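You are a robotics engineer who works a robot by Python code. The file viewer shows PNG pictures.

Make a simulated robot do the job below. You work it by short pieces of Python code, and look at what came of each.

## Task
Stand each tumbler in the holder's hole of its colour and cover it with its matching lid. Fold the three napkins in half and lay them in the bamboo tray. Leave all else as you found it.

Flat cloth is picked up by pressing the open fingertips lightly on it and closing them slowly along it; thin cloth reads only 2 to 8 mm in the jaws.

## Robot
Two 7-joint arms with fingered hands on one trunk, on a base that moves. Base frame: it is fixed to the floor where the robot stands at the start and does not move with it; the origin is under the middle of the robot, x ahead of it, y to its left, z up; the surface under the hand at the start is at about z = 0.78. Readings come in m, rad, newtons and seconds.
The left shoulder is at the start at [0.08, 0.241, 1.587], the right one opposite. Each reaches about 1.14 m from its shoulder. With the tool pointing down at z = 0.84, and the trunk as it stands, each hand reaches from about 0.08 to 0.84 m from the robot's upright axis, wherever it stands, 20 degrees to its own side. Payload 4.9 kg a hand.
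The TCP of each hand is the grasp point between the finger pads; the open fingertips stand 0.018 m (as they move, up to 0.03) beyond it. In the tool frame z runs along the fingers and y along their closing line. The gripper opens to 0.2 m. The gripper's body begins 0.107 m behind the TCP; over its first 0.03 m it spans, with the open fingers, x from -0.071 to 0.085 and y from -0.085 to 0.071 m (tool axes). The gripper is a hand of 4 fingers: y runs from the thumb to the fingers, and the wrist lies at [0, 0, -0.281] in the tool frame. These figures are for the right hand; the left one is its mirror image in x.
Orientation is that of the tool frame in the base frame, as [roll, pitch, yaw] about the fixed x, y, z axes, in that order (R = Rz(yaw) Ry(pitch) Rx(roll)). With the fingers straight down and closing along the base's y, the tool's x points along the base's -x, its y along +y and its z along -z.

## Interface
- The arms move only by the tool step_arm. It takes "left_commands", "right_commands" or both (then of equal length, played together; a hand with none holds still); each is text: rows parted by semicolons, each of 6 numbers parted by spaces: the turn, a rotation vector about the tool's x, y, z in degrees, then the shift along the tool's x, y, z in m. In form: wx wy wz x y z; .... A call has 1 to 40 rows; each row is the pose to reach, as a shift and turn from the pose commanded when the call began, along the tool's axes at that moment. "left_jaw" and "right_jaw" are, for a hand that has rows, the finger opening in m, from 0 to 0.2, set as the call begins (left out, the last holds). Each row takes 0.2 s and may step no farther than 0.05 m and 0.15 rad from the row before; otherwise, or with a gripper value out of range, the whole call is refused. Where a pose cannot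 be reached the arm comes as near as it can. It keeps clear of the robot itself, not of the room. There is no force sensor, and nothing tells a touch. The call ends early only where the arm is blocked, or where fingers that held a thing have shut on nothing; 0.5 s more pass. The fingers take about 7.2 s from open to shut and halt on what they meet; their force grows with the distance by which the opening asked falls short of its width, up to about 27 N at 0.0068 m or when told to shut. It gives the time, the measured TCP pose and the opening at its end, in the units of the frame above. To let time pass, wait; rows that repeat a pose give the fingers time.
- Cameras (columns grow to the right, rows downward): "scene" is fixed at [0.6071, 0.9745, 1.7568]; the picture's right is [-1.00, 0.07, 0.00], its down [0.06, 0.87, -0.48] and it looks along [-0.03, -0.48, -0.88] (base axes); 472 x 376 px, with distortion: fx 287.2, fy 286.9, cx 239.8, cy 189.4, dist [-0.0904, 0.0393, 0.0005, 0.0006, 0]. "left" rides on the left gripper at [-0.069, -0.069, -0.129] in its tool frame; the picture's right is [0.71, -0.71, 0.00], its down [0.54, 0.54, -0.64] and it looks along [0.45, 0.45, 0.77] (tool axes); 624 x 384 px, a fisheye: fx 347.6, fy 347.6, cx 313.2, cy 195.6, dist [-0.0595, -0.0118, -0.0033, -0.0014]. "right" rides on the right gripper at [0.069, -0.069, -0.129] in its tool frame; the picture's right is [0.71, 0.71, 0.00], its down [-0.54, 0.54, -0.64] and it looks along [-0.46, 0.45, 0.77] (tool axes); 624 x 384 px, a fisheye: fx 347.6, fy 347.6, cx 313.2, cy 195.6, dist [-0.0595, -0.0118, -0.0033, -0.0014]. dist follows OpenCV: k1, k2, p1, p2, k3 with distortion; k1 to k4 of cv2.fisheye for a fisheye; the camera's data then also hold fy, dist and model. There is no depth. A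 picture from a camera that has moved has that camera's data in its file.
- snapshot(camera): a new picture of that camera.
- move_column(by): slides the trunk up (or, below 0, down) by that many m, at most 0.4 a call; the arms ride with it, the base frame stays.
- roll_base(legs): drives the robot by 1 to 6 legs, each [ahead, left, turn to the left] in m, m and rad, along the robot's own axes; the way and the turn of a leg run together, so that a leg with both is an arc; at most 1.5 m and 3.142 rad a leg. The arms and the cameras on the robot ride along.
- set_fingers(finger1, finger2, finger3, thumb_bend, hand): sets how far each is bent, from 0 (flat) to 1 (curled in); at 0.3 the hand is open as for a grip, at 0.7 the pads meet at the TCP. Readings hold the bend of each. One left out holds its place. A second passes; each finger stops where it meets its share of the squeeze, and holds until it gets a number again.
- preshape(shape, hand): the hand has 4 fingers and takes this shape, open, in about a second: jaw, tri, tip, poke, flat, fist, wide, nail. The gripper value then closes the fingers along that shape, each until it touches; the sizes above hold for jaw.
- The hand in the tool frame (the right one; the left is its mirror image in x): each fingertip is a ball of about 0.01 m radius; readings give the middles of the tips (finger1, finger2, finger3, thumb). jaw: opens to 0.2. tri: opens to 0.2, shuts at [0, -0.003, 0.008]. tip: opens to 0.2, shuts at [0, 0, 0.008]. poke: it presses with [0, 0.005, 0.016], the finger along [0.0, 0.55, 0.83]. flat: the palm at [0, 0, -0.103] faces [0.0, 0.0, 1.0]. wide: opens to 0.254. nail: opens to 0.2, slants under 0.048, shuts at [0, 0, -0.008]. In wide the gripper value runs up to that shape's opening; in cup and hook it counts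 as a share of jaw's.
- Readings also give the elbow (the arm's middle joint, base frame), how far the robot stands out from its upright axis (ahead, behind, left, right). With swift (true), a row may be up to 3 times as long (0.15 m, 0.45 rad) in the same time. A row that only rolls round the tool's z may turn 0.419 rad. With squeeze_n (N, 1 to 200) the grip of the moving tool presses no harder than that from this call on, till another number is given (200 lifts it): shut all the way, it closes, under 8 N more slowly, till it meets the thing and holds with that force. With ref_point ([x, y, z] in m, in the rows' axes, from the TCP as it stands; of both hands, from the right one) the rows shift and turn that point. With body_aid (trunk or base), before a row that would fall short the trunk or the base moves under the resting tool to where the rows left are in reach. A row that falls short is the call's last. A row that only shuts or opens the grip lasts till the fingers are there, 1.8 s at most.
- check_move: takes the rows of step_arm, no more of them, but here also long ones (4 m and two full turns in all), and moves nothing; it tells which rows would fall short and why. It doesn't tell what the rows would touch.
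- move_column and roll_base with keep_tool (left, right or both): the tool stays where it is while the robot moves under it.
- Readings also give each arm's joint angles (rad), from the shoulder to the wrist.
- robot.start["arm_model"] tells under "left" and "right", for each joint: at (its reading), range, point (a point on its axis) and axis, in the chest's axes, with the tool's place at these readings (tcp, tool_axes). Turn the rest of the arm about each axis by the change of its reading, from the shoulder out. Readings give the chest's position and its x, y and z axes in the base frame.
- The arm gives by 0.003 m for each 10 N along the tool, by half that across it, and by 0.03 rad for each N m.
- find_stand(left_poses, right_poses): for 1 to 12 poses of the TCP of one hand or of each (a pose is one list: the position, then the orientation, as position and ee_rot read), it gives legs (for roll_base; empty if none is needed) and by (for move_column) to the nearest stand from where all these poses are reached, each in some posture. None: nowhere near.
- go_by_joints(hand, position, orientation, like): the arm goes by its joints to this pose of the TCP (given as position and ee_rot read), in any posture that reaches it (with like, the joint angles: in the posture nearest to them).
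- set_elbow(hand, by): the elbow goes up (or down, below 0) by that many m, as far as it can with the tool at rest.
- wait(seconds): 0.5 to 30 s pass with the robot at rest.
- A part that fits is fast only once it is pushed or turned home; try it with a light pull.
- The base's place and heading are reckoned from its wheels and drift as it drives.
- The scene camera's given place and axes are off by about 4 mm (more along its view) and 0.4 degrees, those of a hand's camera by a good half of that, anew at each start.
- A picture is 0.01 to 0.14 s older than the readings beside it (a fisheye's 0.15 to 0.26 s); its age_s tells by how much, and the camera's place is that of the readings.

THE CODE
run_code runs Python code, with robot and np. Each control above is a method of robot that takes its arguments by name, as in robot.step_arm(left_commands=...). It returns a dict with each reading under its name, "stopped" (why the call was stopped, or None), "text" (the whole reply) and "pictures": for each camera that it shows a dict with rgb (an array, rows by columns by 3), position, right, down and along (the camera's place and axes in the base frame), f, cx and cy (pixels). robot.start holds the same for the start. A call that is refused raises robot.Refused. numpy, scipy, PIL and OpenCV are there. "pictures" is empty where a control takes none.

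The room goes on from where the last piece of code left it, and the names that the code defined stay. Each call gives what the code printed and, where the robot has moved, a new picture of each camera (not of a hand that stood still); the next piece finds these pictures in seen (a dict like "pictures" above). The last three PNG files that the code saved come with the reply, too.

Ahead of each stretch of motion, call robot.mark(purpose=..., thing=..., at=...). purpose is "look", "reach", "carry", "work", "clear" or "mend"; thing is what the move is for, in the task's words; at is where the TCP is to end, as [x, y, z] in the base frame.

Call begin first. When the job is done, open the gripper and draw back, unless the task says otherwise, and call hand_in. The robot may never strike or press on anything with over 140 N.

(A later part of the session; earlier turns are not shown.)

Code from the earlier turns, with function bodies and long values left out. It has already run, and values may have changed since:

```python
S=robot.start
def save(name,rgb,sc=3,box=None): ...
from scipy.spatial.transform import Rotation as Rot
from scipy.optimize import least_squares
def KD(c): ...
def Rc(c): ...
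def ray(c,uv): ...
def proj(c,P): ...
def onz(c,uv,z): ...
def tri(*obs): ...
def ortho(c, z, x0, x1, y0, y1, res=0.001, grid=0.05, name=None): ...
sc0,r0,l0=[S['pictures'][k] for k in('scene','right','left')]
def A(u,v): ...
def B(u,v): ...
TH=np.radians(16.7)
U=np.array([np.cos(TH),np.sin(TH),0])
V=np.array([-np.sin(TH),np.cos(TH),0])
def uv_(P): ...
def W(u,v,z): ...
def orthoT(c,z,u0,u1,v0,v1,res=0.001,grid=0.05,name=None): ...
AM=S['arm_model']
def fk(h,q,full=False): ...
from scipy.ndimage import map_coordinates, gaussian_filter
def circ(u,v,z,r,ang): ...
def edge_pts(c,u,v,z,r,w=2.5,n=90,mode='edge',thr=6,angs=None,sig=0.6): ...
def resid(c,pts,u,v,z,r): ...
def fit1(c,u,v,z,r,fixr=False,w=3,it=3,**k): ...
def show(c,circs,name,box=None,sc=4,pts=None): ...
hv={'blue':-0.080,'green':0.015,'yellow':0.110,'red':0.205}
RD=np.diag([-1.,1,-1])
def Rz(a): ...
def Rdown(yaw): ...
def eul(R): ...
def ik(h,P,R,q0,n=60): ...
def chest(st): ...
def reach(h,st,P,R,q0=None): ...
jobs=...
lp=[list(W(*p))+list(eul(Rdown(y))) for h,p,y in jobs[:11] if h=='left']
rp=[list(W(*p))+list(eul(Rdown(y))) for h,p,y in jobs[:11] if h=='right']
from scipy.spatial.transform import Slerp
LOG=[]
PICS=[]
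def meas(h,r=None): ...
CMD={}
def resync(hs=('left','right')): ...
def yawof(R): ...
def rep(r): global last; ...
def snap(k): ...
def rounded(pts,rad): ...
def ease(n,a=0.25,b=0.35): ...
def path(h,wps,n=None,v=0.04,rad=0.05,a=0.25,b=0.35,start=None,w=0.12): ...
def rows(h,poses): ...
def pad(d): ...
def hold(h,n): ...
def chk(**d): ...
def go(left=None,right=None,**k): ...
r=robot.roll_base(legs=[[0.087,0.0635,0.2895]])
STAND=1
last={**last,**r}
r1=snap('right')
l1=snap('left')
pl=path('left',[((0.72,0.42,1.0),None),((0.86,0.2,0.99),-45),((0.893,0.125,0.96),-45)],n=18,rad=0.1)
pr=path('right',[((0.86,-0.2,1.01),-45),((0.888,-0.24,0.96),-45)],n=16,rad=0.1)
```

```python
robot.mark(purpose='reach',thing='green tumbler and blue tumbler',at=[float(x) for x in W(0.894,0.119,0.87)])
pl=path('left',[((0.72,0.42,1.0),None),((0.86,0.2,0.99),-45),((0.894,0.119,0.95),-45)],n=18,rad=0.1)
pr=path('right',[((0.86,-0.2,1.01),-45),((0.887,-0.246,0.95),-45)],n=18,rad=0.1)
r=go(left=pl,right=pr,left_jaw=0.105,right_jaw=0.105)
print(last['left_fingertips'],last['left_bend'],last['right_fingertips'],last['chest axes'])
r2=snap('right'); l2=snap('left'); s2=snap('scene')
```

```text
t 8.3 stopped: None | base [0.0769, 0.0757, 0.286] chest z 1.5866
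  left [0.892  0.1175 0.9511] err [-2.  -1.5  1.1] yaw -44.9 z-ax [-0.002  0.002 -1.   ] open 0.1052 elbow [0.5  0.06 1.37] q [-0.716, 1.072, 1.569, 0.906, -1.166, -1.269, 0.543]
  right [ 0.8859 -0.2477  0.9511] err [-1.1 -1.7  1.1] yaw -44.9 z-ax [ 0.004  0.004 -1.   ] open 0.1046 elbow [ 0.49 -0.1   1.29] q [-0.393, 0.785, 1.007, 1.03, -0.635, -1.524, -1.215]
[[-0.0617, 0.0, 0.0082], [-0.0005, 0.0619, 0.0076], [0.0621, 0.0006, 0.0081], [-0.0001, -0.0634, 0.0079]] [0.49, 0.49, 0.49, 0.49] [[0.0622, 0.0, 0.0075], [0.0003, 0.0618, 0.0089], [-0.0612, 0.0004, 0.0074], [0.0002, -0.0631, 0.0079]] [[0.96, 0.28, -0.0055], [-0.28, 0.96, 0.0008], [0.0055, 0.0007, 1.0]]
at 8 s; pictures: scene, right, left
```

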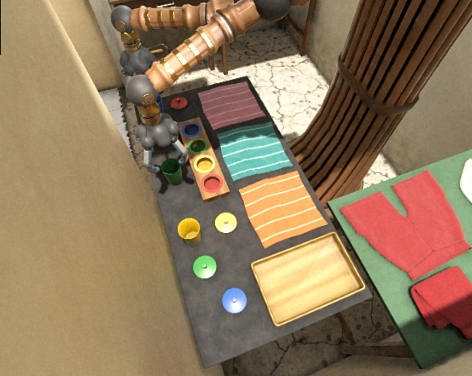

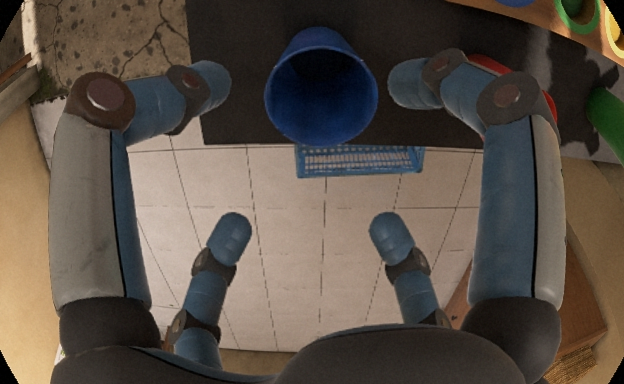

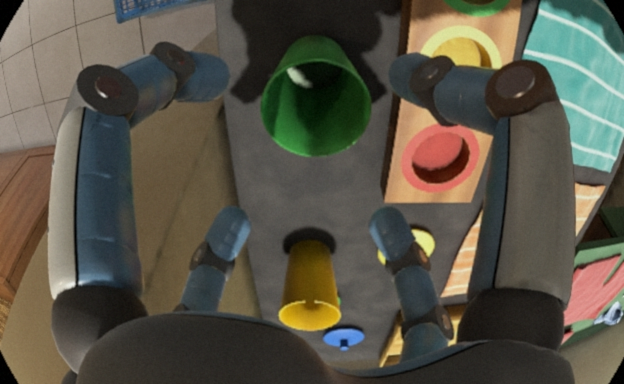

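```python
OBJ={}
for k,v in hv.items(): OBJ['hole_'+k]=[0.7665,v-0.003,'hz','hr']; OBJ['ring_'+k]=['hole_'+k,None,'hz','rr']
for k,(u,v) in {'blue':(0.887,-0.245),'red':(0.898,-0.088),'green':(0.894,0.119),'yellow':(0.898,0.378)}.items(): OBJ['rim_'+k]=[u,v,'tz','tr']
for k,(u,v) in {'blue':(0.832,0.628),'red':(0.776,-0.284),'green':(0.889,0.490),'yellow':(0.768,0.363)}.items(): OBJ['lid_'+k]=[u,v,'lz','lr']
SH={'hz':0.806,'hr':0.0315,'rr':0.0428,'tz':0.876,'tr':0.0368,'lz':0.787,'lr':0.0392}
CAL={'scene':np.zeros(6),'left':np.zeros(6),'right':np.zeros(6)}; DR={0:np.array([0,-0.006,0.]),1:np.zeros(3)}; REF=1
OBS=[]
def ob(n):
    o=OBJ[n]; u,v=(OBJ[o[0]][:2] if isinstance(o[0],str) else o[:2]); return np.array([u,v,SH[o[2]],SH[o[3]]])
def cam(c,cal=None,dr=None,nz=None):
    x=(cal if cal is not None else CAL[c['name']]); R=c.setdefault('_R',Rc(c)); P=c['position']+R@x[:3]; R=R@Rot.from_rotvec(x[3:]).as_matrix()
    if nz is None: nz=c.get('nz')
    if nz is not None: P=P+nz[:3]; R=Rot.from_rotvec(nz[3:]).as_matrix()@R
    d=dr if dr is not None else DR[0 if c['name']=='scene' else c['stand']]
    Q=Rz(np.degrees(d[2])); P=Q@P+d[0]*U+d[1]*V; R=Q@R
    return {**c,'position':P,'right':R[:,0],'down':R[:,1],'along':R[:,2]}
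def observe(c,names,w=4,minn=30,quiet=False):
    cc=cam(c); out=[]
    for n in names:
        try: x,pts,m=fit1(cc,*ob(n),w=w,fixr=False)
        except Exception as e: print(n,'fail'); continue
        ok=len(pts)>=minn and abs(x[3]-ob(n)[3])<0.002
        if not quiet: print(c['name'],n,x,len(pts),'d',np.round((x-ob(n))*1000,1),'' if ok else 'REJECT')
        if ok:
            OBS[:]=[o for o in OBS if not(o[0] is c and o[1]==n)]
            OBS.append((c,n,ray({**c,'right':[1,0,0],'down':[0,1,0],'along':[0,0,1]},pts[::2]))); out.append(x)
    return out
def BA(verbose=True):
    names=[n for n in OBJ if not isinstance(OBJ[n][0],str)]; shs=list(SH); sts=[s for s in DR if s!=REF]
    pics=[]; 
    for c,_,_ in OBS:
        if c['name']!='scene' and not any(c is p for p in pics): pics.append(c)
    x0=np.r_[np.concatenate([CAL[k] for k in CAL]),np.concatenate([DR[s] for s in sts]),np.concatenate([OBJ[n][:2] for n in names]),[SH[k] for k in shs],np.concatenate([p.get('nz',np.zeros(6)) for p in pics])]
    def put(x):
        i=0
        for k in CAL: CAL[k]=x[i:i+6].copy(); i+=6
        for s in sts: DR[s]=x[i:i+3].copy(); i+=3
        for n in names: OBJ[n][0],OBJ[n][1]=x[i],x[i+1]; i+=2
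        for k in shs: SH[k]=x[i]; i+=1
        for p in pics: p['nz']=x[i:i+6].copy(); i+=6
    def f(x):
        put(x); r=[]; cache={}
        for c,n,d in OBS:
            if id(c) not in cache: cc=cam(c); cache[id(c)]=(cc['position'],np.array([cc['right'],cc['down'],cc['along']]))
            P0,M=cache[id(c)]; o=ob(n); dd=d@M; t=(o[2]-P0[2])/dd[:,2]; P=P0+dd*t[:,None]
            e=np.hypot(P@U-o[0],P@V-o[1])-o[3]; r.append(e/(t/c['f']*0.5+0.0003)/np.sqrt(max(1,len(e)/8)))
        for k in CAL: r.append(CAL[k]/(np.r_[[0.003]*3,[0.005]*3] if k=='scene' else np.r_[[0.0015]*3,[0.003]*3]))
        for s in sts: r.append(DR[s]/np.array([0.01,0.01,0.02]))
        for p in pics: r.append(p['nz']/np.r_[[0.0005]*3,[0.0012]*3])
        r.append((x-x0)/0.05)
        return np.concatenate(r)
    o=least_squares(f,x0,x_scale=0.001,loss='soft_l1',max_nfev=15); put(o.x)
    sd=np.sqrt(np.diag(np.linalg.inv(o.jac.T@o.jac)))
    if verbose:
        print('cost',round(o.cost,1),{k:np.round(v*1000,1).tolist() for k,v in CAL.items()},{k:np.round(v*1000,1).tolist() for k,v in DR.items()})
        i=18+3*len(sts)
        for n in names: print(' ',n,np.round(OBJ[n][:2],4),np.round(sd[i:i+2]*1000,1),end=';'); i+=2
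        print(); print({k:(round(float(SH[k]),4),round(float(sd[i+j]*1000),1)) for j,k in enumerate(shs)})
cols=list(hv)
observe(sc0,['hole_'+k for k in cols]+['lid_'+k for k in cols]+['rim_green','rim_yellow'],w=2)
observe(r0,['hole_'+k for k in cols]+['ring_'+k for k in cols]+['rim_green','lid_red'],w=3)
observe(l0,['lid_green'],w=3)
observe(r1,['hole_green','hole_yellow','hole_red','ring_green','ring_yellow','ring_red','rim_yellow','rim_green','lid_green','lid_yellow'],w=2)
a=observe(r2,['rim_blue'],w=5); b=observe(l2,['rim_green','hole_red','ring_red','rim_yellow','lid_blue','ring_yellow'],w=4)
BA()
show(cam(r2),[ob(n) for n in OBJ],'a.png',sc=2.5); show(cam(l2),[ob(n) for n in OBJ],'b.png',sc=2.5)
```

```text
scene hole_blue [ 0.7694 -0.0883  0.806   0.0304] 90 d [ 2.9 -5.3  0.  -1.1] 
scene hole_green [0.7695 0.0076 0.806  0.031 ] 88 d [ 3.  -4.4  0.  -0.5] 
scene hole_yellow [0.7696 0.1037 0.806  0.0313] 60 d [ 3.1 -3.3  0.  -0.2] 
scene hole_red [0.7694 0.2052 0.806  0.0363] 49 d [2.9 3.2 0.  4.8] REJECT
scene lid_blue [0.8344 0.6268 0.787  0.039 ] 90 d [ 2.4 -1.2  0.  -0.2] 
scene lid_green [0.8909 0.4901 0.787  0.039 ] 90 d [ 1.9  0.1  0.  -0.2] 
scene lid_yellow [0.7706 0.3627 0.787  0.0395] 90 d [ 2.6 -0.3  0.   0.3] 
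scene lid_red [ 0.7801 -0.2839  0.787   0.0385] 81 d [ 4.1  0.1  0.  -0.7] 
scene rim_green [0.8962 0.1164 0.876  0.0374] 80 d [ 2.2 -2.6  0.   0.6] 
scene rim_yellow [0.8997 0.3753 0.876  0.0369] 90 d [ 1.7 -2.7  0.   0.1] 
right hole_blue [ 0.7667 -0.0846  0.806   0.0316] 90 d [ 0.2 -1.6  0.   0.1] 
right hole_green [0.766  0.011  0.806  0.0314] 83 d [-0.5 -1.   0.  -0.1] 
right hole_yellow [0.7658 0.1067 0.806  0.0315] 90 d [-0.7 -0.3  0.  -0. ] 
right hole_red [0.7655 0.2024 0.806  0.0311] 70 d [-1.   0.4  0.  -0.4] 
right ring_blue [ 0.767  -0.0844  0.806   0.0429] 90 d [ 0.5 -1.4  0.   0.1] 
right ring_green [0.7666 0.0116 0.806  0.0427] 90 d [ 0.1 -0.4  0.  -0.1] 
right ring_yellow [0.7663 0.1072 0.806  0.043 ] 87 d [-0.2  0.2  0.   0.2] 
right ring_red [0.766  0.2028 0.806  0.0426] 73 d [-0.5  0.8  0.  -0.2] 
right rim_green [0.8917 0.1193 0.876  0.0369] 73 d [-2.3  0.3  0.   0.1] 
right lid_red [ 0.7754 -0.2846  0.787   0.0394] 75 d [-0.6 -0.6  0.   0.2] 
left lid_green [0.8895 0.491  0.787  0.0391] 66 d [ 0.5  1.   0.  -0.1] 
right hole_green [0.7659 0.0106 0.806  0.0317] 89 d [-0.6 -1.4  0.   0.2] 
right hole_yellow [0.7666 0.1066 0.806  0.0318] 78 d [ 0.1 -0.4  0.   0.3] 
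right hole_red [0.7672 0.2024 0.806  0.0314] 90 d [ 0.7  0.4  0.  -0.1] 
right ring_green [0.7663 0.0104 0.806  0.0429] 84 d [-0.2 -1.6  0.   0.1] 
right ring_yellow [0.7669 0.1068 0.806  0.0431] 90 d [ 0.4 -0.2  0.   0.3] 
right ring_red [0.7675 0.2027 0.806  0.0428] 90 d [1.  0.7 0.  0. ] 
right rim_yellow [0.8984 0.3781 0.876  0.0368] 79 d [0.4 0.1 0.  0. ] 
right rim_green [0.8926 0.1193 0.876  0.036 ] 69 d [-1.4  0.3  0.  -0.8] 
right lid_green [0.8888 0.4895 0.787  0.0391] 86 d [-0.2 -0.5  0.  -0.1] 
right lid_yellow [0.768  0.3633 0.787  0.0393] 90 d [-0.   0.3  0.   0.1] 
right rim_blue [ 0.8836 -0.2421  0.876   0.0388] 44 d [-3.4  2.9  0.   2. ] REJECT
left rim_green [0.8913 0.1199 0.876  0.0362] 68 d [-2.7  0.9  0.  -0.6] 
left hole_red [0.7646 0.2034 0.806  0.0312] 90 d [-1.9  1.4  0.  -0.3] 
left ring_red [0.7643 0.204  0.806  0.0426] 81 d [-2.2  2.   0.  -0.2] 
left rim_yellow [0.8966 0.3772 0.876  0.0366] 85 d [-1.4 -0.8  0.  -0.2] 
left lid_blue [0.8342 0.619  0.787  0.039 ] 81 d [ 2.2 -9.   0.  -0.2] 
left ring_yellow [0.7629 0.1083 0.806  0.0432] 42 d [-3.6  1.3  0.   0.4] 
cost 34.5 {'scene': [0.9, 1.3, 0.7, 1.2, 3.0, 1.1], 'left': [0.1, -0.3, -0.2, -4.0, 1.1, 1.6], 'right': [1.1, 1.3, 0.4, 0.6, 0.1, 3.2]} {0: [-1.2, -0.6, -5.4], 1: [0.0, 0.0, 0.0]}
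  hole_blue [ 0.7633 -0.0823] [1.5 1.5];  hole_green [0.7637 0.0126] [1.3 1.3];  hole_yellow [0.7644 0.1078] [1.3 1.2];  hole_red [0.7653 0.2028] [1.3 1.3];  rim_blue [ 0.887 -0.245] [50. 50.];  rim_red [ 0.898 -0.088] [50. 50.];  rim_green [0.8911 0.12  ] [1.4 1.3];  rim_yellow [0.8967 0.378 ] [1.6 1.6];  lid_blue [0.8335 0.6275] [2.  2.1];  lid_red [ 0.7729 -0.282 ] [1.9 1.9];  lid_green [0.8894 0.4919] [1.8 1.8];  lid_yellow [0.768  0.3657] [1.6 1.5];
{'hz': (0.8096, 1.7), 'hr': (0.0312, 0.2), 'rr': (0.0425, 0.2), 'tz': (0.8774, 1.6), 'tr': (0.0364, 0.2), 'lz': (0.7863, 1.8), 'lr': (0.0393, 0.2)}
at 8 s; pictures: a.png, b.png
```

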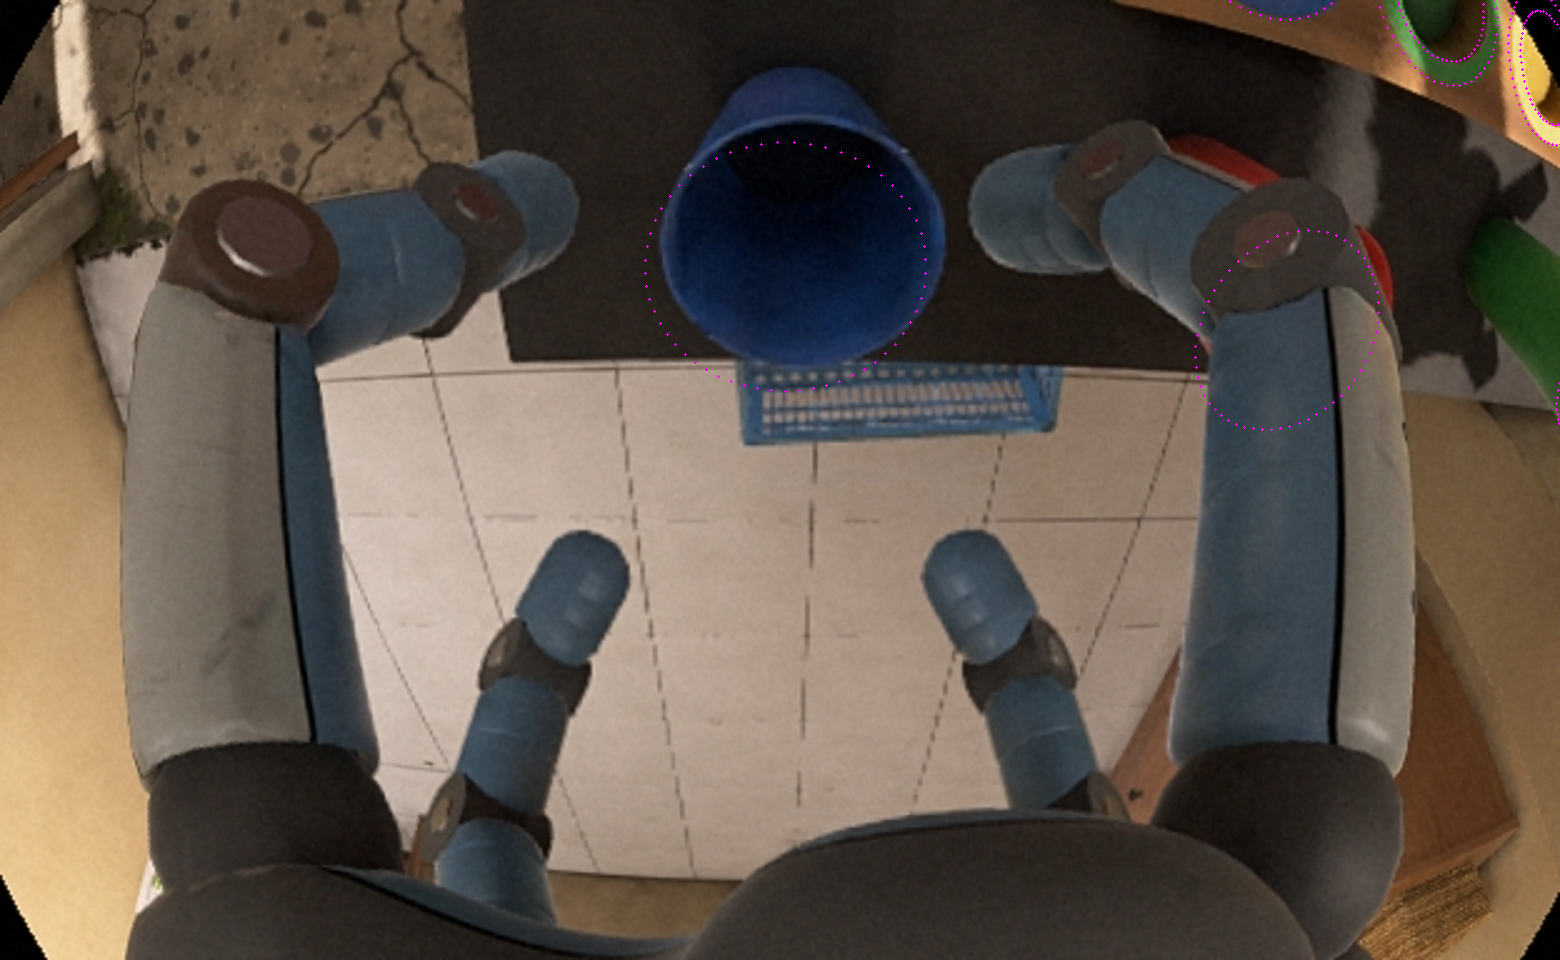

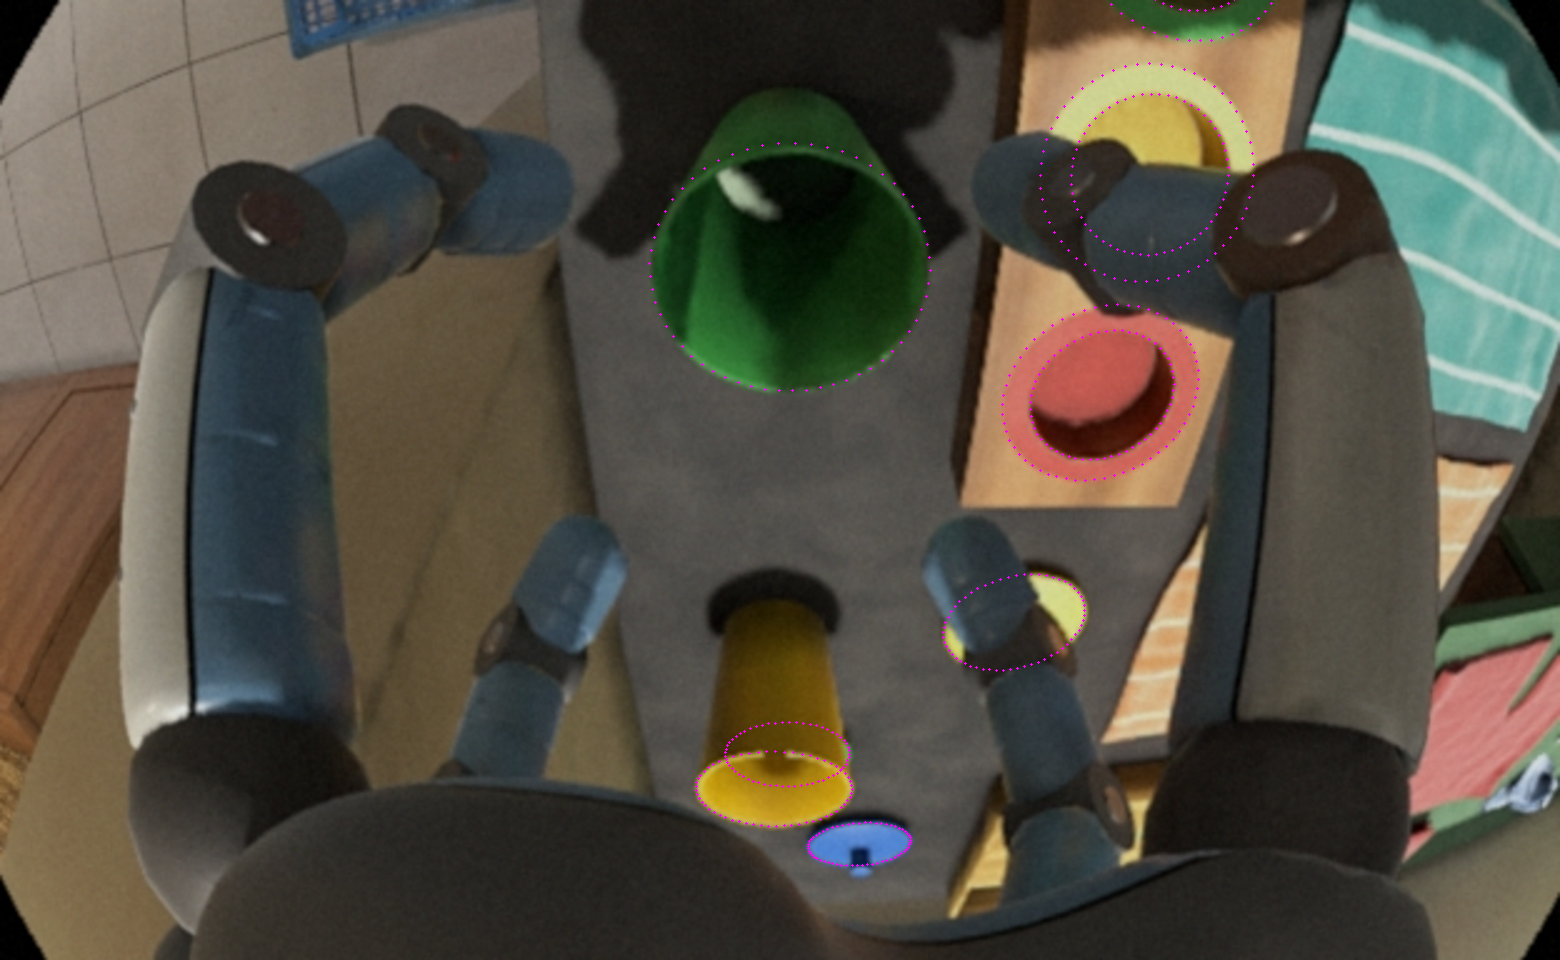

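```python
from scipy.ndimage import spline_filter
SH['tipr']=0.0105; TIPS=[]
def nomtips(c):
    t=c['tips']; o=np.zeros((4,3)); rad=np.hypot(t[:,0],t[:,1]); 
    for i in range(4):
        d=np.zeros(3); k=0 if i in(0,2) else 1; d[k]=np.sign(t[i,k]); o[i]=d*rad.mean()+[0,0,0.008]
    return o
def tip_pts(c,i,T=None,w=5,span=65):
    cc=cam(c,dr=np.zeros(3),nz=np.zeros(6)); P,R=c['tcp']; T=nomtips(c)[i] if T is None else T
    radial=np.r_[T[:2],0]/np.hypot(*T[:2]); dirn=np.array([0,0,1.])-radial*np.interp(np.hypot(*T[:2]),[0.01,0.06,0.11],[0.8,0.45,0.0])
    C=P+R@T; a=C-cc['position']; d=np.linalg.norm(a); a/=d; e1=R@dirn; e1-=a*(e1@a); e1/=np.linalg.norm(e1); e2=np.cross(a,e1)
    img=gaussian_filter(c['rgb'].astype(float),(0.7,0.7,0)); out=[]
    for an in np.radians(np.linspace(-span,span,27)):
        e=e1*np.cos(an)+e2*np.sin(an); p=proj(cc,C+e*SH['tipr']); q=proj(cc,C+e*SH['tipr']*1.1); nr=(q-p)/np.linalg.norm(q-p)
        if not(w+2<p[1]<378-w): continue
        s=np.arange(-w-1,w+1.01,0.1); qq=p+s[:,None]*nr
        prof=np.stack([map_coordinates(img[...,k],[qq[:,1],qq[:,0]],order=1) for k in range(3)],1)
        g=np.linalg.norm(prof[16:]-prof[:-16],axis=1); ss=(s[16:]+s[:-16])/2; j=np.argmax(g)
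        if g[j]>8 and 0<j<len(g)-1: out.append(p+ss[j]*nr)
    return T,np.array(out)
def add_tips(c,w=5,which=range(4)):
    allp=[]; TIPS[:]=[t for t in TIPS if t[0] is not c]
    for i in which:
        T,p=tip_pts(c,i,w=w)
        if len(p)>8: TIPS.append((c,T,ray({**c,'right':[1,0,0],'down':[0,1,0],'along':[0,0,1]},p))); allp+=list(p)
    return allp
def tip_res(c,T,d):
    cc=cam(c,dr=np.zeros(3),nz=np.zeros(6)); P,R=c['tcp']; M=np.array([cc['right'],cc['down'],cc['along']])
    return np.linalg.norm(np.cross(d@M,P+R@T-cc['position']),axis=1)-SH['tipr']
def tipfit():
    def f(x):
        CAL['left']=x[:6];CAL['right']=x[6:12];SH['tipr']=x[12]
        return np.concatenate([tip_res(*t)/0.0003 for t in TIPS]+[x[:12]/np.tile(np.r_[[0.002]*3,[0.004]*3],2)])
    o=least_squares(f,np.r_[CAL['left'],CAL['right'],SH['tipr']],x_scale=0.001,loss='cauchy'); f(o.x); print(np.round(o.x*1000,2),o.cost)
for w in(7,4,2.5):
    pp={id(c):add_tips(c,w) for c in(r0,r1,r2,l0,l1,l2)}; tipfit()
for t in TIPS: print(t[0]['name'],t[1],len(t[2]),np.round(np.median(tip_res(*t))*1000,2),np.round(np.std(tip_res(*t))*1000,2))
show(r2,[],'a.png',(150,20,480,280),4,pp[id(r2)]); show(l2,[],'b.png',(150,20,480,280),4,pp[id(l2)])
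for c in(r0,r1,r2,l0,l1,l2): P,R=c['tcp']; print(R.T@(c['position']-P),R.T@c['along'],R.T@c['right'])
```

```text
[  1.93   1.09   1.55 -10.29   8.51   1.13   0.66   2.51   1.36   7.98
   3.4    3.91  10.56] 254.18683256717537
[ 2.27  1.5   1.74 -9.03  7.9   1.29  0.67  2.55  1.23  7.93  3.28  4.11
 10.51] 224.47551958913914
[ 2.38  1.73  1.67 -8.22  7.18  1.41  0.67  2.41  1.1   7.1   3.28  4.25
 10.47] 194.53926867569024
right [0.1091 0.     0.008 ] 16 -0.03 0.45
right [0.     0.1091 0.008 ] 24 0.32 0.57
right [-0.1091  0.      0.008 ] 27 0.02 0.33
right [ 0.     -0.1091  0.008 ] 22 0.02 0.27
right [0.1091 0.     0.008 ] 18 -0.03 0.25
right [0.     0.1091 0.008 ] 27 -0.19 0.35
right [-0.1091  0.      0.008 ] 27 -0.04 0.29
right [ 0.     -0.1091  0.008 ] 20 -0.14 0.21
right [0.0621 0.     0.008 ] 27 0.06 0.11
right [0.     0.0621 0.008 ] 27 -0.01 0.3
right [-0.0621  0.      0.008 ] 27 0.06 0.16
right [ 0.     -0.0621  0.008 ] 27 0.14 0.21
left [-0.1098  0.      0.008 ] 16 -0.11 0.45
left [0.     0.1098 0.008 ] 27 0.22 0.18
left [0.1098 0.     0.008 ] 26 0.05 0.8
left [ 0.     -0.1098  0.008 ] 16 0.15 0.19
left [-0.1098  0.      0.008 ] 17 -0.13 0.15
left [0.     0.1098 0.008 ] 23 -0.39 0.53
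left [0.1098 0.     0.008 ] 27 0.09 0.18
left [ 0.     -0.1098  0.008 ] 16 0.27 0.32
left [-0.0623  0.      0.008 ] 27 0.03 0.2
left [0.     0.0623 0.008 ] 26 -0.15 0.37
left [0.0623 0.     0.008 ] 22 -0.73 0.46
left [ 0.     -0.0623  0.008 ] 22 -0.38 0.4
[ 0.0696 -0.0689 -0.1286] [-0.4551  0.4563  0.7646] [0.7081 0.7061 0.0001]
[ 0.0695 -0.0689 -0.1284] [-0.4553  0.4557  0.7649] [0.7074 0.7068 0.0001]
[ 0.0696 -0.0691 -0.1286] [-0.4534  0.4561  0.7658] [ 0.7085  0.7058 -0.0009]
[-0.0696 -0.0676 -0.129 ] [0.4541 0.4547 0.7662] [ 0.707  -0.7072  0.0006]
[-0.07   -0.0678 -0.1288] [0.4541 0.4562 0.7653] [ 0.7071 -0.7071  0.002 ]
[-0.0688 -0.0673 -0.1288] [0.4555 0.4545 0.7655] [ 0.7058 -0.7084  0.0007]
at 8 s; pictures: a.png, b.png
```

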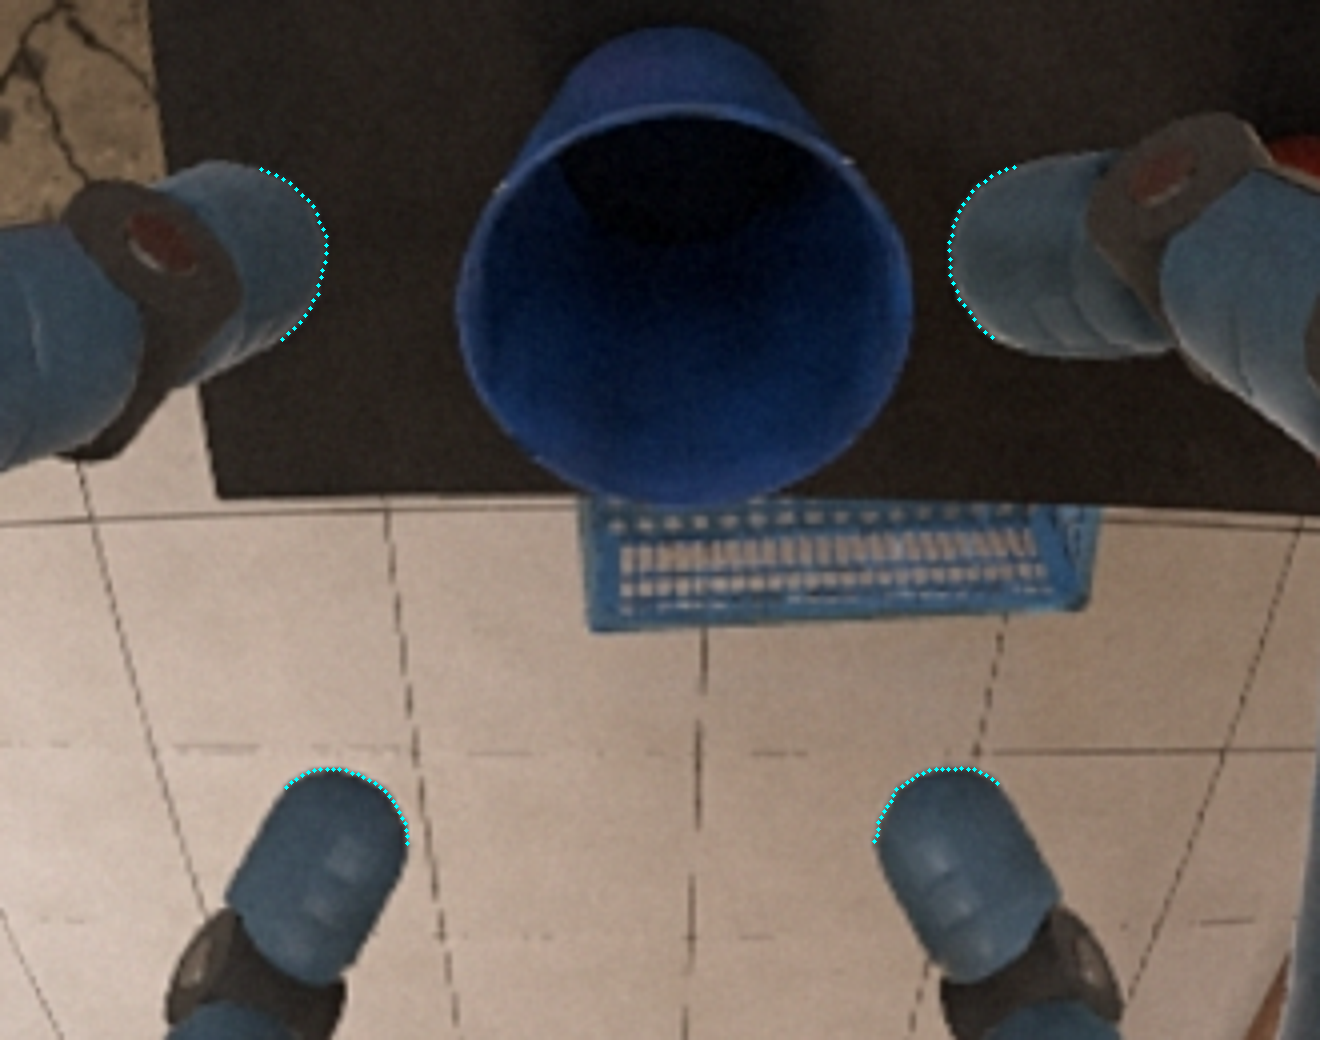

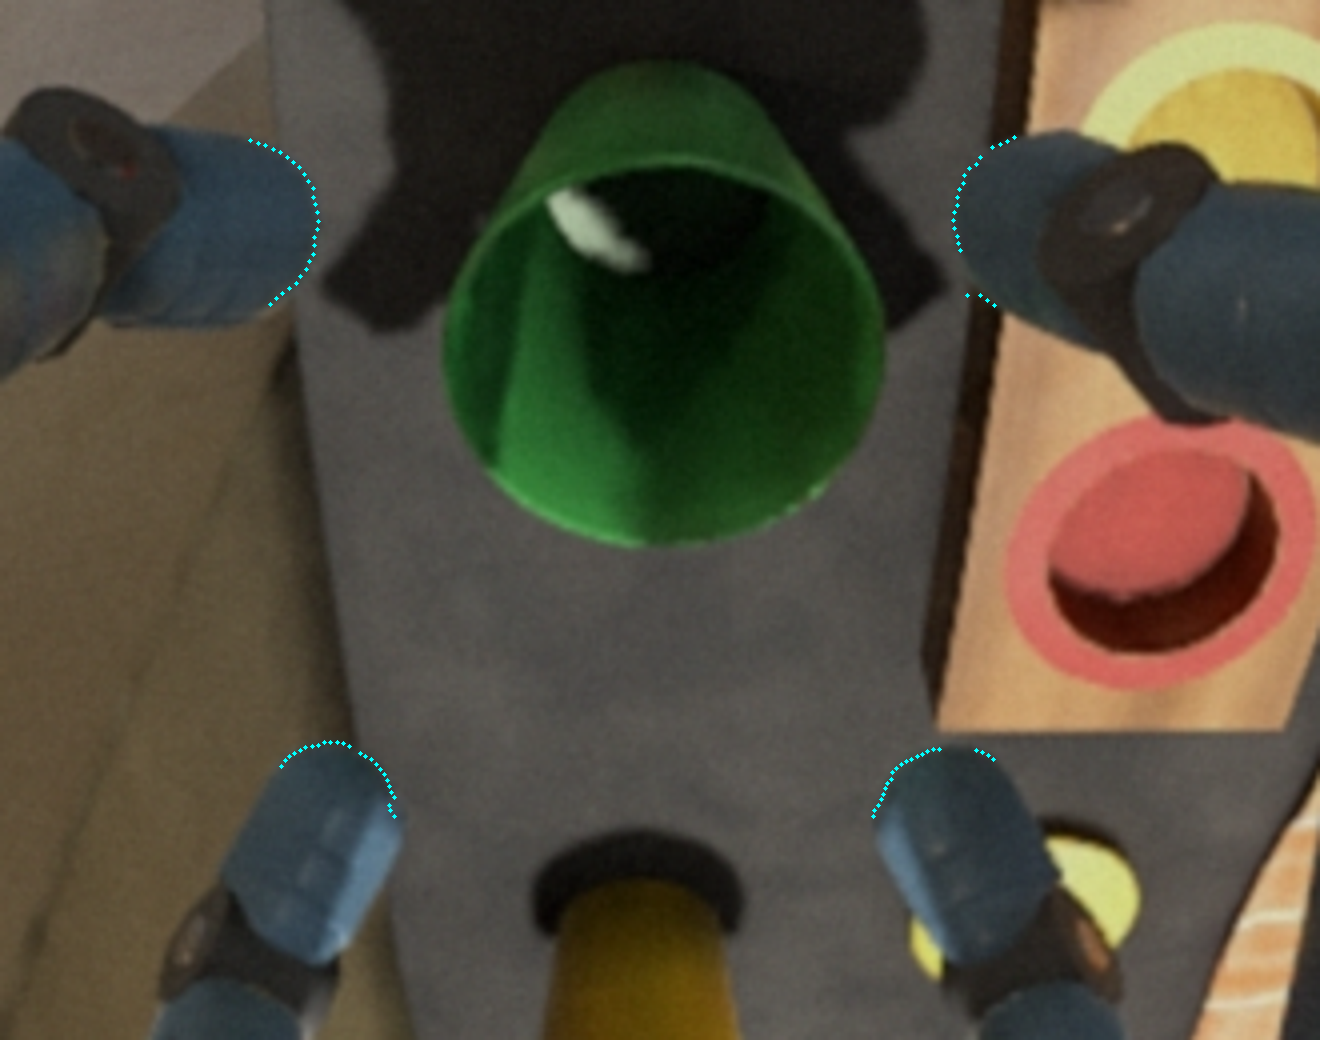

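```python
CIT={}
def upd_cit():
    for h in('left','right'):
        cs=[c for c in PICS if c['name']==h]; 
        for c in cs: c.setdefault('tcp0',c['tcp'])
        CIT[h]=(np.mean([c['tcp0'][1].T@(c['position']-c['tcp0'][0]) for c in cs],0),Rot.from_matrix([c['tcp0'][1].T@Rc(c) for c in cs]).mean().as_matrix())
        for c in cs: R=Rc(c)@CIT[h][1].T; c['tcp']=(c['position']-R@CIT[h][0],R)
def BA(verbose=True):
    upd_cit()
    names=[n for n in OBJ if not isinstance(OBJ[n][0],str)]; shs=list(SH); sts=[s for s in DR if s!=REF]
    pics=[]; 
    for c,_,_ in OBS:
        if c['name']!='scene' and not any(c is p for p in pics): pics.append(c)
    x0=np.r_[np.concatenate([CAL[k] for k in CAL]),np.concatenate([DR[s] for s in sts]),np.concatenate([OBJ[n][:2] for n in names]),[SH[k] for k in shs],np.concatenate([p.get('nz',np.zeros(6)) for p in pics])]
    def put(x):
        i=0
        for k in CAL: CAL[k]=x[i:i+6].copy(); i+=6
        for s in sts: DR[s]=x[i:i+3].copy(); i+=3
        for n in names: OBJ[n][0],OBJ[n][1]=x[i],x[i+1]; i+=2
        for k in shs: SH[k]=x[i]; i+=1
        for p in pics: p['nz']=x[i:i+6].copy(); i+=6
    tc={}
    def f(x):
        put(x); r=[]; cache={}
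        for c,n,d in OBS:
            if id(c) not in cache: cc=cam(c); cache[id(c)]=(cc['position'],np.array([cc['right'],cc['down'],cc['along']]))
            P0,M=cache[id(c)]; o=ob(n); dd=d@M; t=(o[2]-P0[2])/dd[:,2]; P=P0+dd*t[:,None]
            e=np.hypot(P@U-o[0],P@V-o[1])-o[3]; r.append(e/(t/c['f']*0.4+0.0002)/np.sqrt(max(1,len(e)/8)))
        key=(CAL['left'].tobytes(),CAL['right'].tobytes(),SH['tipr'])
        if key not in tc: tc[key]=np.concatenate([np.clip(tip_res(*t),-0.001,0.001)/0.0005/np.sqrt(len(t[2])/3) for t in TIPS])
        r.append(tc[key])
        for k in CAL: r.append(CAL[k]/(np.r_[[0.003]*3,[0.005]*3] if k=='scene' else np.r_[[0.002]*3,[0.004]*3]))
        for s in sts: r.append(DR[s]/np.array([0.01,0.01,0.02]))
        for p in pics: r.append(p['nz']/np.r_[[0.0005]*3,[0.0012]*3])
        r.append((x-x0)/0.05)
        return np.concatenate(r)
    o=least_squares(f,x0,x_scale=0.001,loss='soft_l1',max_nfev=12); put(o.x)
    sd=np.sqrt(np.diag(np.linalg.inv(o.jac.T@o.jac)))
    if verbose:
        print('cost',round(o.cost,1),{k:np.round(v*1000,1).tolist() for k,v in CAL.items()},{k:np.round(v*1000,1).tolist() for k,v in DR.items()})
        i=18+3*len(sts)
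        for n in names: print(' ',n,np.round(OBJ[n][:2],4),np.round(sd[i:i+2]*1000,1),end=';'); i+=2
        print(); print({k:(round(float(SH[k]),4),round(float(sd[i+j]*1000),1)) for j,k in enumerate(shs)})
upd_cit(); tipfit(); BA(False)
OBJ['rim_blue'][:2]=[0.879,-0.239]
observe(r2,['rim_blue'],w=4); observe(l2,['rim_green'],w=2); BA()
observe(sc0,['rim_blue','rim_red'],w=2,minn=999); observe(r0,['rim_blue','rim_red'],w=4,minn=999)
show(cam(r2),[ob(n) for n in OBJ],'a.png',(150,0,480,200),4); show(cam(r0),[ob(n) for n in OBJ],'b.png',(100,80,470,340),4)
# finger geometry in the tool frame
for c,js in((r2,{'f1 pip':B(265,238),'f1 dip':B(476,203)}),(r0,{'pip':B(226,228),'dip':B(298,72)})):
    cc=cam(c,dr=np.zeros(3),nz=np.zeros(6)); P,R=c['tcp']; o=R.T@(cc['position']-P)
    for k,p in js.items():
        d=R.T@ray(cc,p); t=(0.012-o[0])/d[0]; print(k,o+t*d)
```

```text
[ 3.33  2.78  1.9  -2.6   1.91  0.34  0.88  2.05  1.19  5.8   2.3   3.45
 10.51] 167.15911746299503
right rim_blue [ 0.8794 -0.2401  0.8772  0.0364] 62 d [ 0.4 -1.1  0.   0. ] 
left rim_green [0.8888 0.1225 0.8772 0.036 ] 78 d [-0.   0.3  0.  -0.4] 
cost 83.4 {'scene': [2.3, 1.6, 1.8, 1.9, 4.3, -2.6], 'left': [3.2, 2.3, 1.9, -4.0, 2.3, 0.9], 'right': [0.6, 1.4, 1.2, 2.3, 4.0, 3.0]} {0: [-1.1, 1.2, -6.3], 1: [0.0, 0.0, 0.0]}
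  hole_blue [ 0.7615 -0.0798] [1.8 1.1];  hole_green [0.7619 0.0148] [1.7 1. ];  hole_yellow [0.7624 0.1098] [1.7 1. ];  hole_red [0.7631 0.2046] [1.7 1. ];  rim_blue [ 0.8792 -0.2401] [0.8 0.6];  rim_red [ 0.898 -0.088] [50. 50.];  rim_green [0.8888 0.1225] [1.7 1. ];  rim_yellow [0.894 0.38 ] [1.8 1.4];  lid_blue [0.8305 0.629 ] [2. 2.];  lid_red [ 0.7715 -0.2789] [2.  1.4];  lid_green [0.886  0.4941] [2.  1.6];  lid_yellow [0.7653 0.3677] [1.8 1.3];
{'hz': (0.8098, 1.1), 'hr': (0.0311, 0.1), 'rr': (0.0423, 0.1), 'tz': (0.8772, 0.9), 'tr': (0.0363, 0.1), 'lz': (0.7863, 1.2), 'lr': (0.0392, 0.2), 'tipr': (0.0106, 0.2)}
scene rim_blue [ 0.8792 -0.2421  0.8772  0.033 ] 53 d [-0.  -1.9  0.  -3.3] REJECT
scene rim_red [ 0.8913 -0.0867  0.8772  0.0343] 64 d [-6.7  1.3  0.  -2.1] REJECT
right rim_blue [ 0.8803 -0.2375  0.8772  0.0333] 42 d [ 1.1  2.7  0.  -3. ] REJECT
right rim_red [ 0.892  -0.0822  0.8772  0.0343] 65 d [-6.   5.8  0.  -2. ] REJECT
f1 pip [ 0.012  -0.0858 -0.0555]
f1 dip [ 0.012 -0.069 -0.021]
pip [ 0.012  -0.09   -0.0582]
dip [ 0.012  -0.1035 -0.0221]
at 8 s; pictures: a.png, b.png
```

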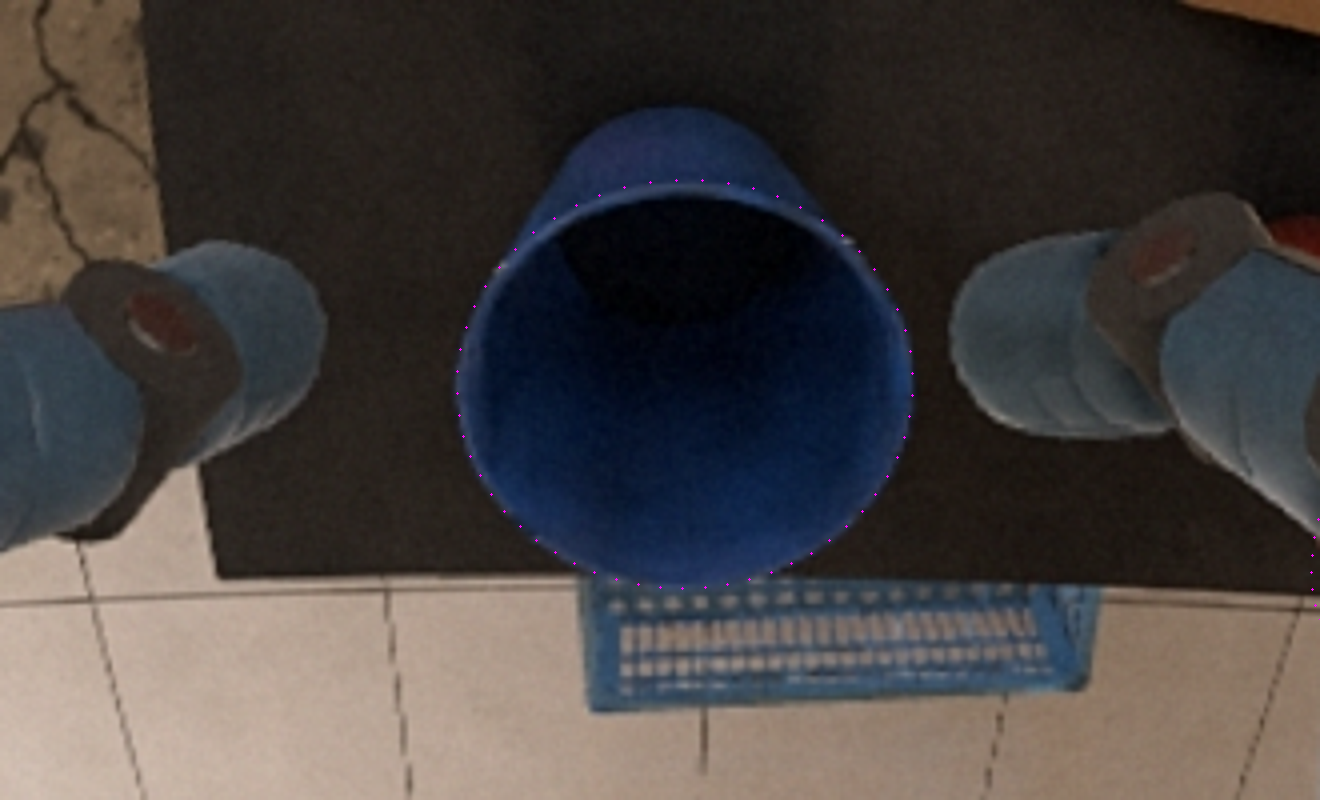

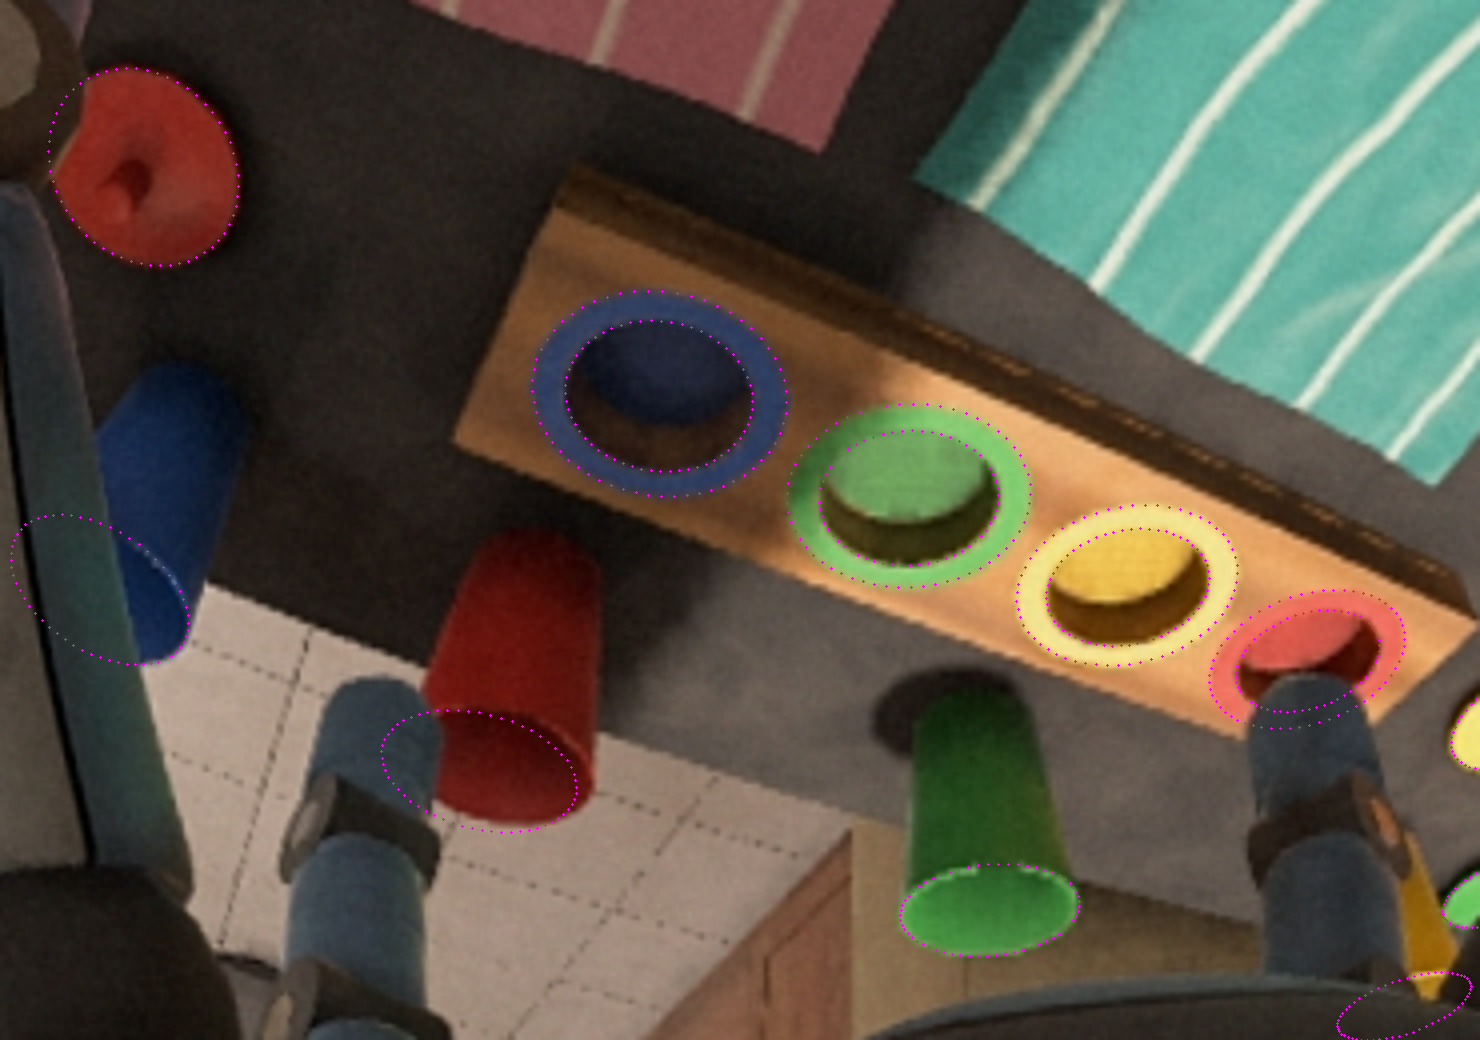

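```python
OBJ['rim_red'][:2]=[0.892,-0.0835]
robot.mark(purpose='reach',thing='green tumbler and blue tumbler',at=[float(x) for x in W(0.889,0.1225,0.862)])
r=robot.move_column(by=-0.18,keep_tool='both'); rep(r); print(last['chest axes'])
```

```text
t 10.7 stopped: None | base [0.0769, 0.0757, 0.286] chest z 1.4824
  left [0.8917 0.1174 0.9517] err [-2.3 -1.6  1.7] yaw -44.9 z-ax [-0.002  0.002 -1.   ] open 0.1052 elbow [0.49 0.02 1.31] q [-0.806, 1.178, 1.553, 1.134, -1.206, -1.421, 0.443]
  right [ 0.8855 -0.2478  0.9511] err [-1.5 -1.8  1.1] yaw -44.9 z-ax [ 0.003  0.005 -1.   ] open 0.1046 elbow [ 0.5  -0.07  1.2 ] q [-0.452, 0.845, 1.005, 1.236, -0.688, -1.726, -1.285]
[[0.96, 0.28, -0.0055], [-0.28, 0.96, 0.0009], [0.0055, 0.0007, 1.0]]
at 11 s; pictures: scene
```

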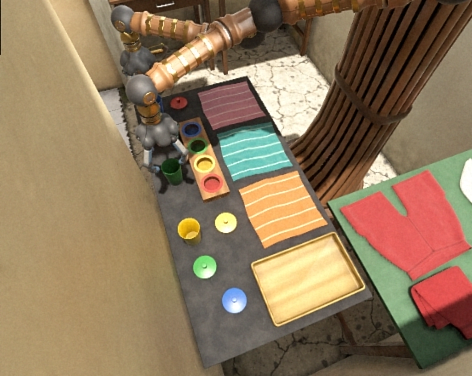

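```python
print(r['text'])
def swivel_table(h,P,R,st=None):
    if st is None: c=np.array(last['chest position']); Rb=np.array(last['chest axes']).T
    else: c,Rb=chest(st)
    p=Rb.T@(P-c); rr=Rb.T@R; out=[]
    for q3 in np.arange(-2.4,2.5,0.4):
        q,e=ik(h,p,rr,[0,0.9,q3,1.1,-0.7*q3,-1.5,0],100)
        if e<1e-3: out.append((q,uv_(c+Rb@fk(h,q,True)[2][3])))
    return out
for h in('left','right'):
    print(h)
    for q,el in swivel_table(h,*meas(h)): print(np.round(q,2),np.round(el,2))
```

```text
clock: 10.7
left_position: [0.8204, 0.3687, 0.9517]
left_ee_rot: [-3.142, -0.003, 2.649]
left_opening: 0.1052
left_shape: jaw
left_bend: [0.49, 0.49, 0.49, 0.49]
left_fingertips: [[-0.0617, 0.0, 0.0082], [-0.0005, 0.0619, 0.0076], [0.0621, 0.0006, 0.0081], [-0.0001, -0.0634, 0.0079]]
left_joint angles: [-0.806, 1.178, 1.553, 1.134, -1.206, -1.421, 0.443]
left_elbow: [0.465, 0.157, 1.312]
right_position: [0.9194, 0.0171, 0.9511]
right_ee_rot: [3.136, -0.002, 2.649]
right_opening: 0.1046
right_shape: jaw
right_bend: [0.49, 0.49, 0.49, 0.49]
right_fingertips: [[0.0622, 0.0, 0.0075], [0.0003, 0.0618, 0.0089], [-0.0612, 0.0004, 0.0074], [0.0002, -0.0631, 0.0079]]
right_joint angles: [-0.452, 0.845, 1.005, 1.236, -0.688, -1.726, -1.285]
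right_elbow: [0.503, 0.073, 1.202]
right hand out of reach, approached as far as the arm can: row 1
trunk travel left (down, up): [-0.499, 0.341]
robot x, y, heading: [0.0769, 0.0757, 0.286]
stands out: [0.88, 0.3, 0.35, 0.37]
chest position: [0.0846, 0.0753, 1.4824]
chest axes: [[0.96, 0.28, -0.0055], [-0.28, 0.96, 0.0009], [0.0055, 0.0007, 1.0]]
left
[ 0.25  1.5  -2.11  1.11  1.76 -1.06  1.62] [0.62 0.36 1.43]
[ 0.34  1.25 -1.67  1.11  1.32 -1.35  1.61] [0.59 0.38 1.34]
[ 0.31  1.02 -1.26  1.11  0.94 -1.57  1.51] [0.56 0.36 1.26]
[ 0.2   0.86 -0.88  1.11  0.63 -1.71  1.37] [0.53 0.32 1.21]
[ 0.04  0.76 -0.52  1.11  0.36 -1.79  1.22] [0.51 0.28 1.18]
[-0.14  0.72 -0.17  1.11  0.11 -1.82  1.09] [0.5  0.23 1.17]
[-0.32  0.72  0.17  1.11 -0.12 -1.82  0.95] [0.49 0.19 1.17]
[-0.49  0.76  0.51  1.11 -0.35 -1.79  0.82] [0.48 0.14 1.18]
[-0.64  0.85  0.85  1.11 -0.61 -1.72  0.68] [0.48 0.1  1.21]
[-0.75  0.99  1.2   1.11 -0.89 -1.6   0.55] [0.48 0.05 1.25]
[-0.79  1.16  1.53  1.11 -1.19 -1.43  0.45] [0.5  0.02 1.31]
[-0.77  1.35  1.84  1.11 -1.48 -1.23  0.41] [0.52 0.01 1.37]
[-0.7   1.51  2.13  1.11 -1.78 -1.05  0.42] [0.54 0.02 1.43]
right
[ 0.59  1.51 -2.1   1.21  1.7  -1.05 -0.19] [ 0.56 -0.42  1.43]
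[ 0.67  1.33 -1.81  1.21  1.42 -1.26 -0.19] [ 0.54 -0.43  1.36]
[ 0.69  1.13 -1.52  1.21  1.14 -1.46 -0.26] [ 0.51 -0.42  1.29]
[ 0.64  0.95 -1.21  1.21  0.86 -1.63 -0.37] [ 0.49 -0.39  1.23]
[ 0.53  0.8  -0.87  1.21  0.59 -1.76 -0.51] [ 0.48 -0.34  1.19]
[ 0.36  0.7  -0.52  1.21  0.34 -1.83 -0.65] [ 0.48 -0.29  1.16]
[ 0.17  0.66 -0.18  1.21  0.12 -1.86 -0.79] [ 0.48 -0.24  1.15]
[-0.03  0.66  0.17  1.21 -0.1  -1.86 -0.93] [ 0.48 -0.2   1.15]
[-0.23  0.7   0.52  1.21 -0.34 -1.83 -1.07] [ 0.49 -0.15  1.16]
[-0.4   0.81  0.9   1.21 -0.61 -1.75 -1.23] [ 0.5  -0.09  1.19]
[-0.52  0.99  1.29  1.21 -0.93 -1.6  -1.39] [ 0.53 -0.04  1.25]
[-0.55  1.25  1.7   1.21 -1.3  -1.34 -1.51] [ 0.56 -0.01  1.34]
[-0.44  1.53  2.15  1.21 -1.75 -1.02 -1.53] [ 0.59 -0.04  1.44]
at 11 s; pictures: none, as the robot has not moved
```

```python
robot.mark(purpose='reach',thing='green tumbler and blue tumbler',at=[float(x) for x in W(0.889,0.1225,0.862)])
r=robot.set_elbow(hand='right',by=-0.1); rep(r); print([l for l in r['text'].split('\n') if ':' not in l or 'elbow' in l])
```

```text
t 12.2 stopped: None | base [0.0769, 0.0757, 0.286] chest z 1.4813
  left [0.8917 0.1169 0.9516] err [-2.3 -2.1  1.6] yaw -44.9 z-ax [-0.002  0.002 -1.   ] open 0.1052 elbow [0.49 0.02 1.31] q [-0.806, 1.18, 1.553, 1.136, -1.206, -1.421, 0.442]
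  right [ 0.885  -0.2487  0.9504] err [-2.  -2.7  0.4] yaw -44.9 z-ax [ 0.001  0.001 -1.   ] open 0.1046 elbow [ 0.48 -0.16  1.16] q [-0.152, 0.672, 0.38, 1.237, -0.243, -1.859, -1.018]
['left_elbow: [0.465, 0.157, 1.312]', 'right_elbow: [0.507, -0.019, 1.155]']
at 12 s; pictures: scene
```

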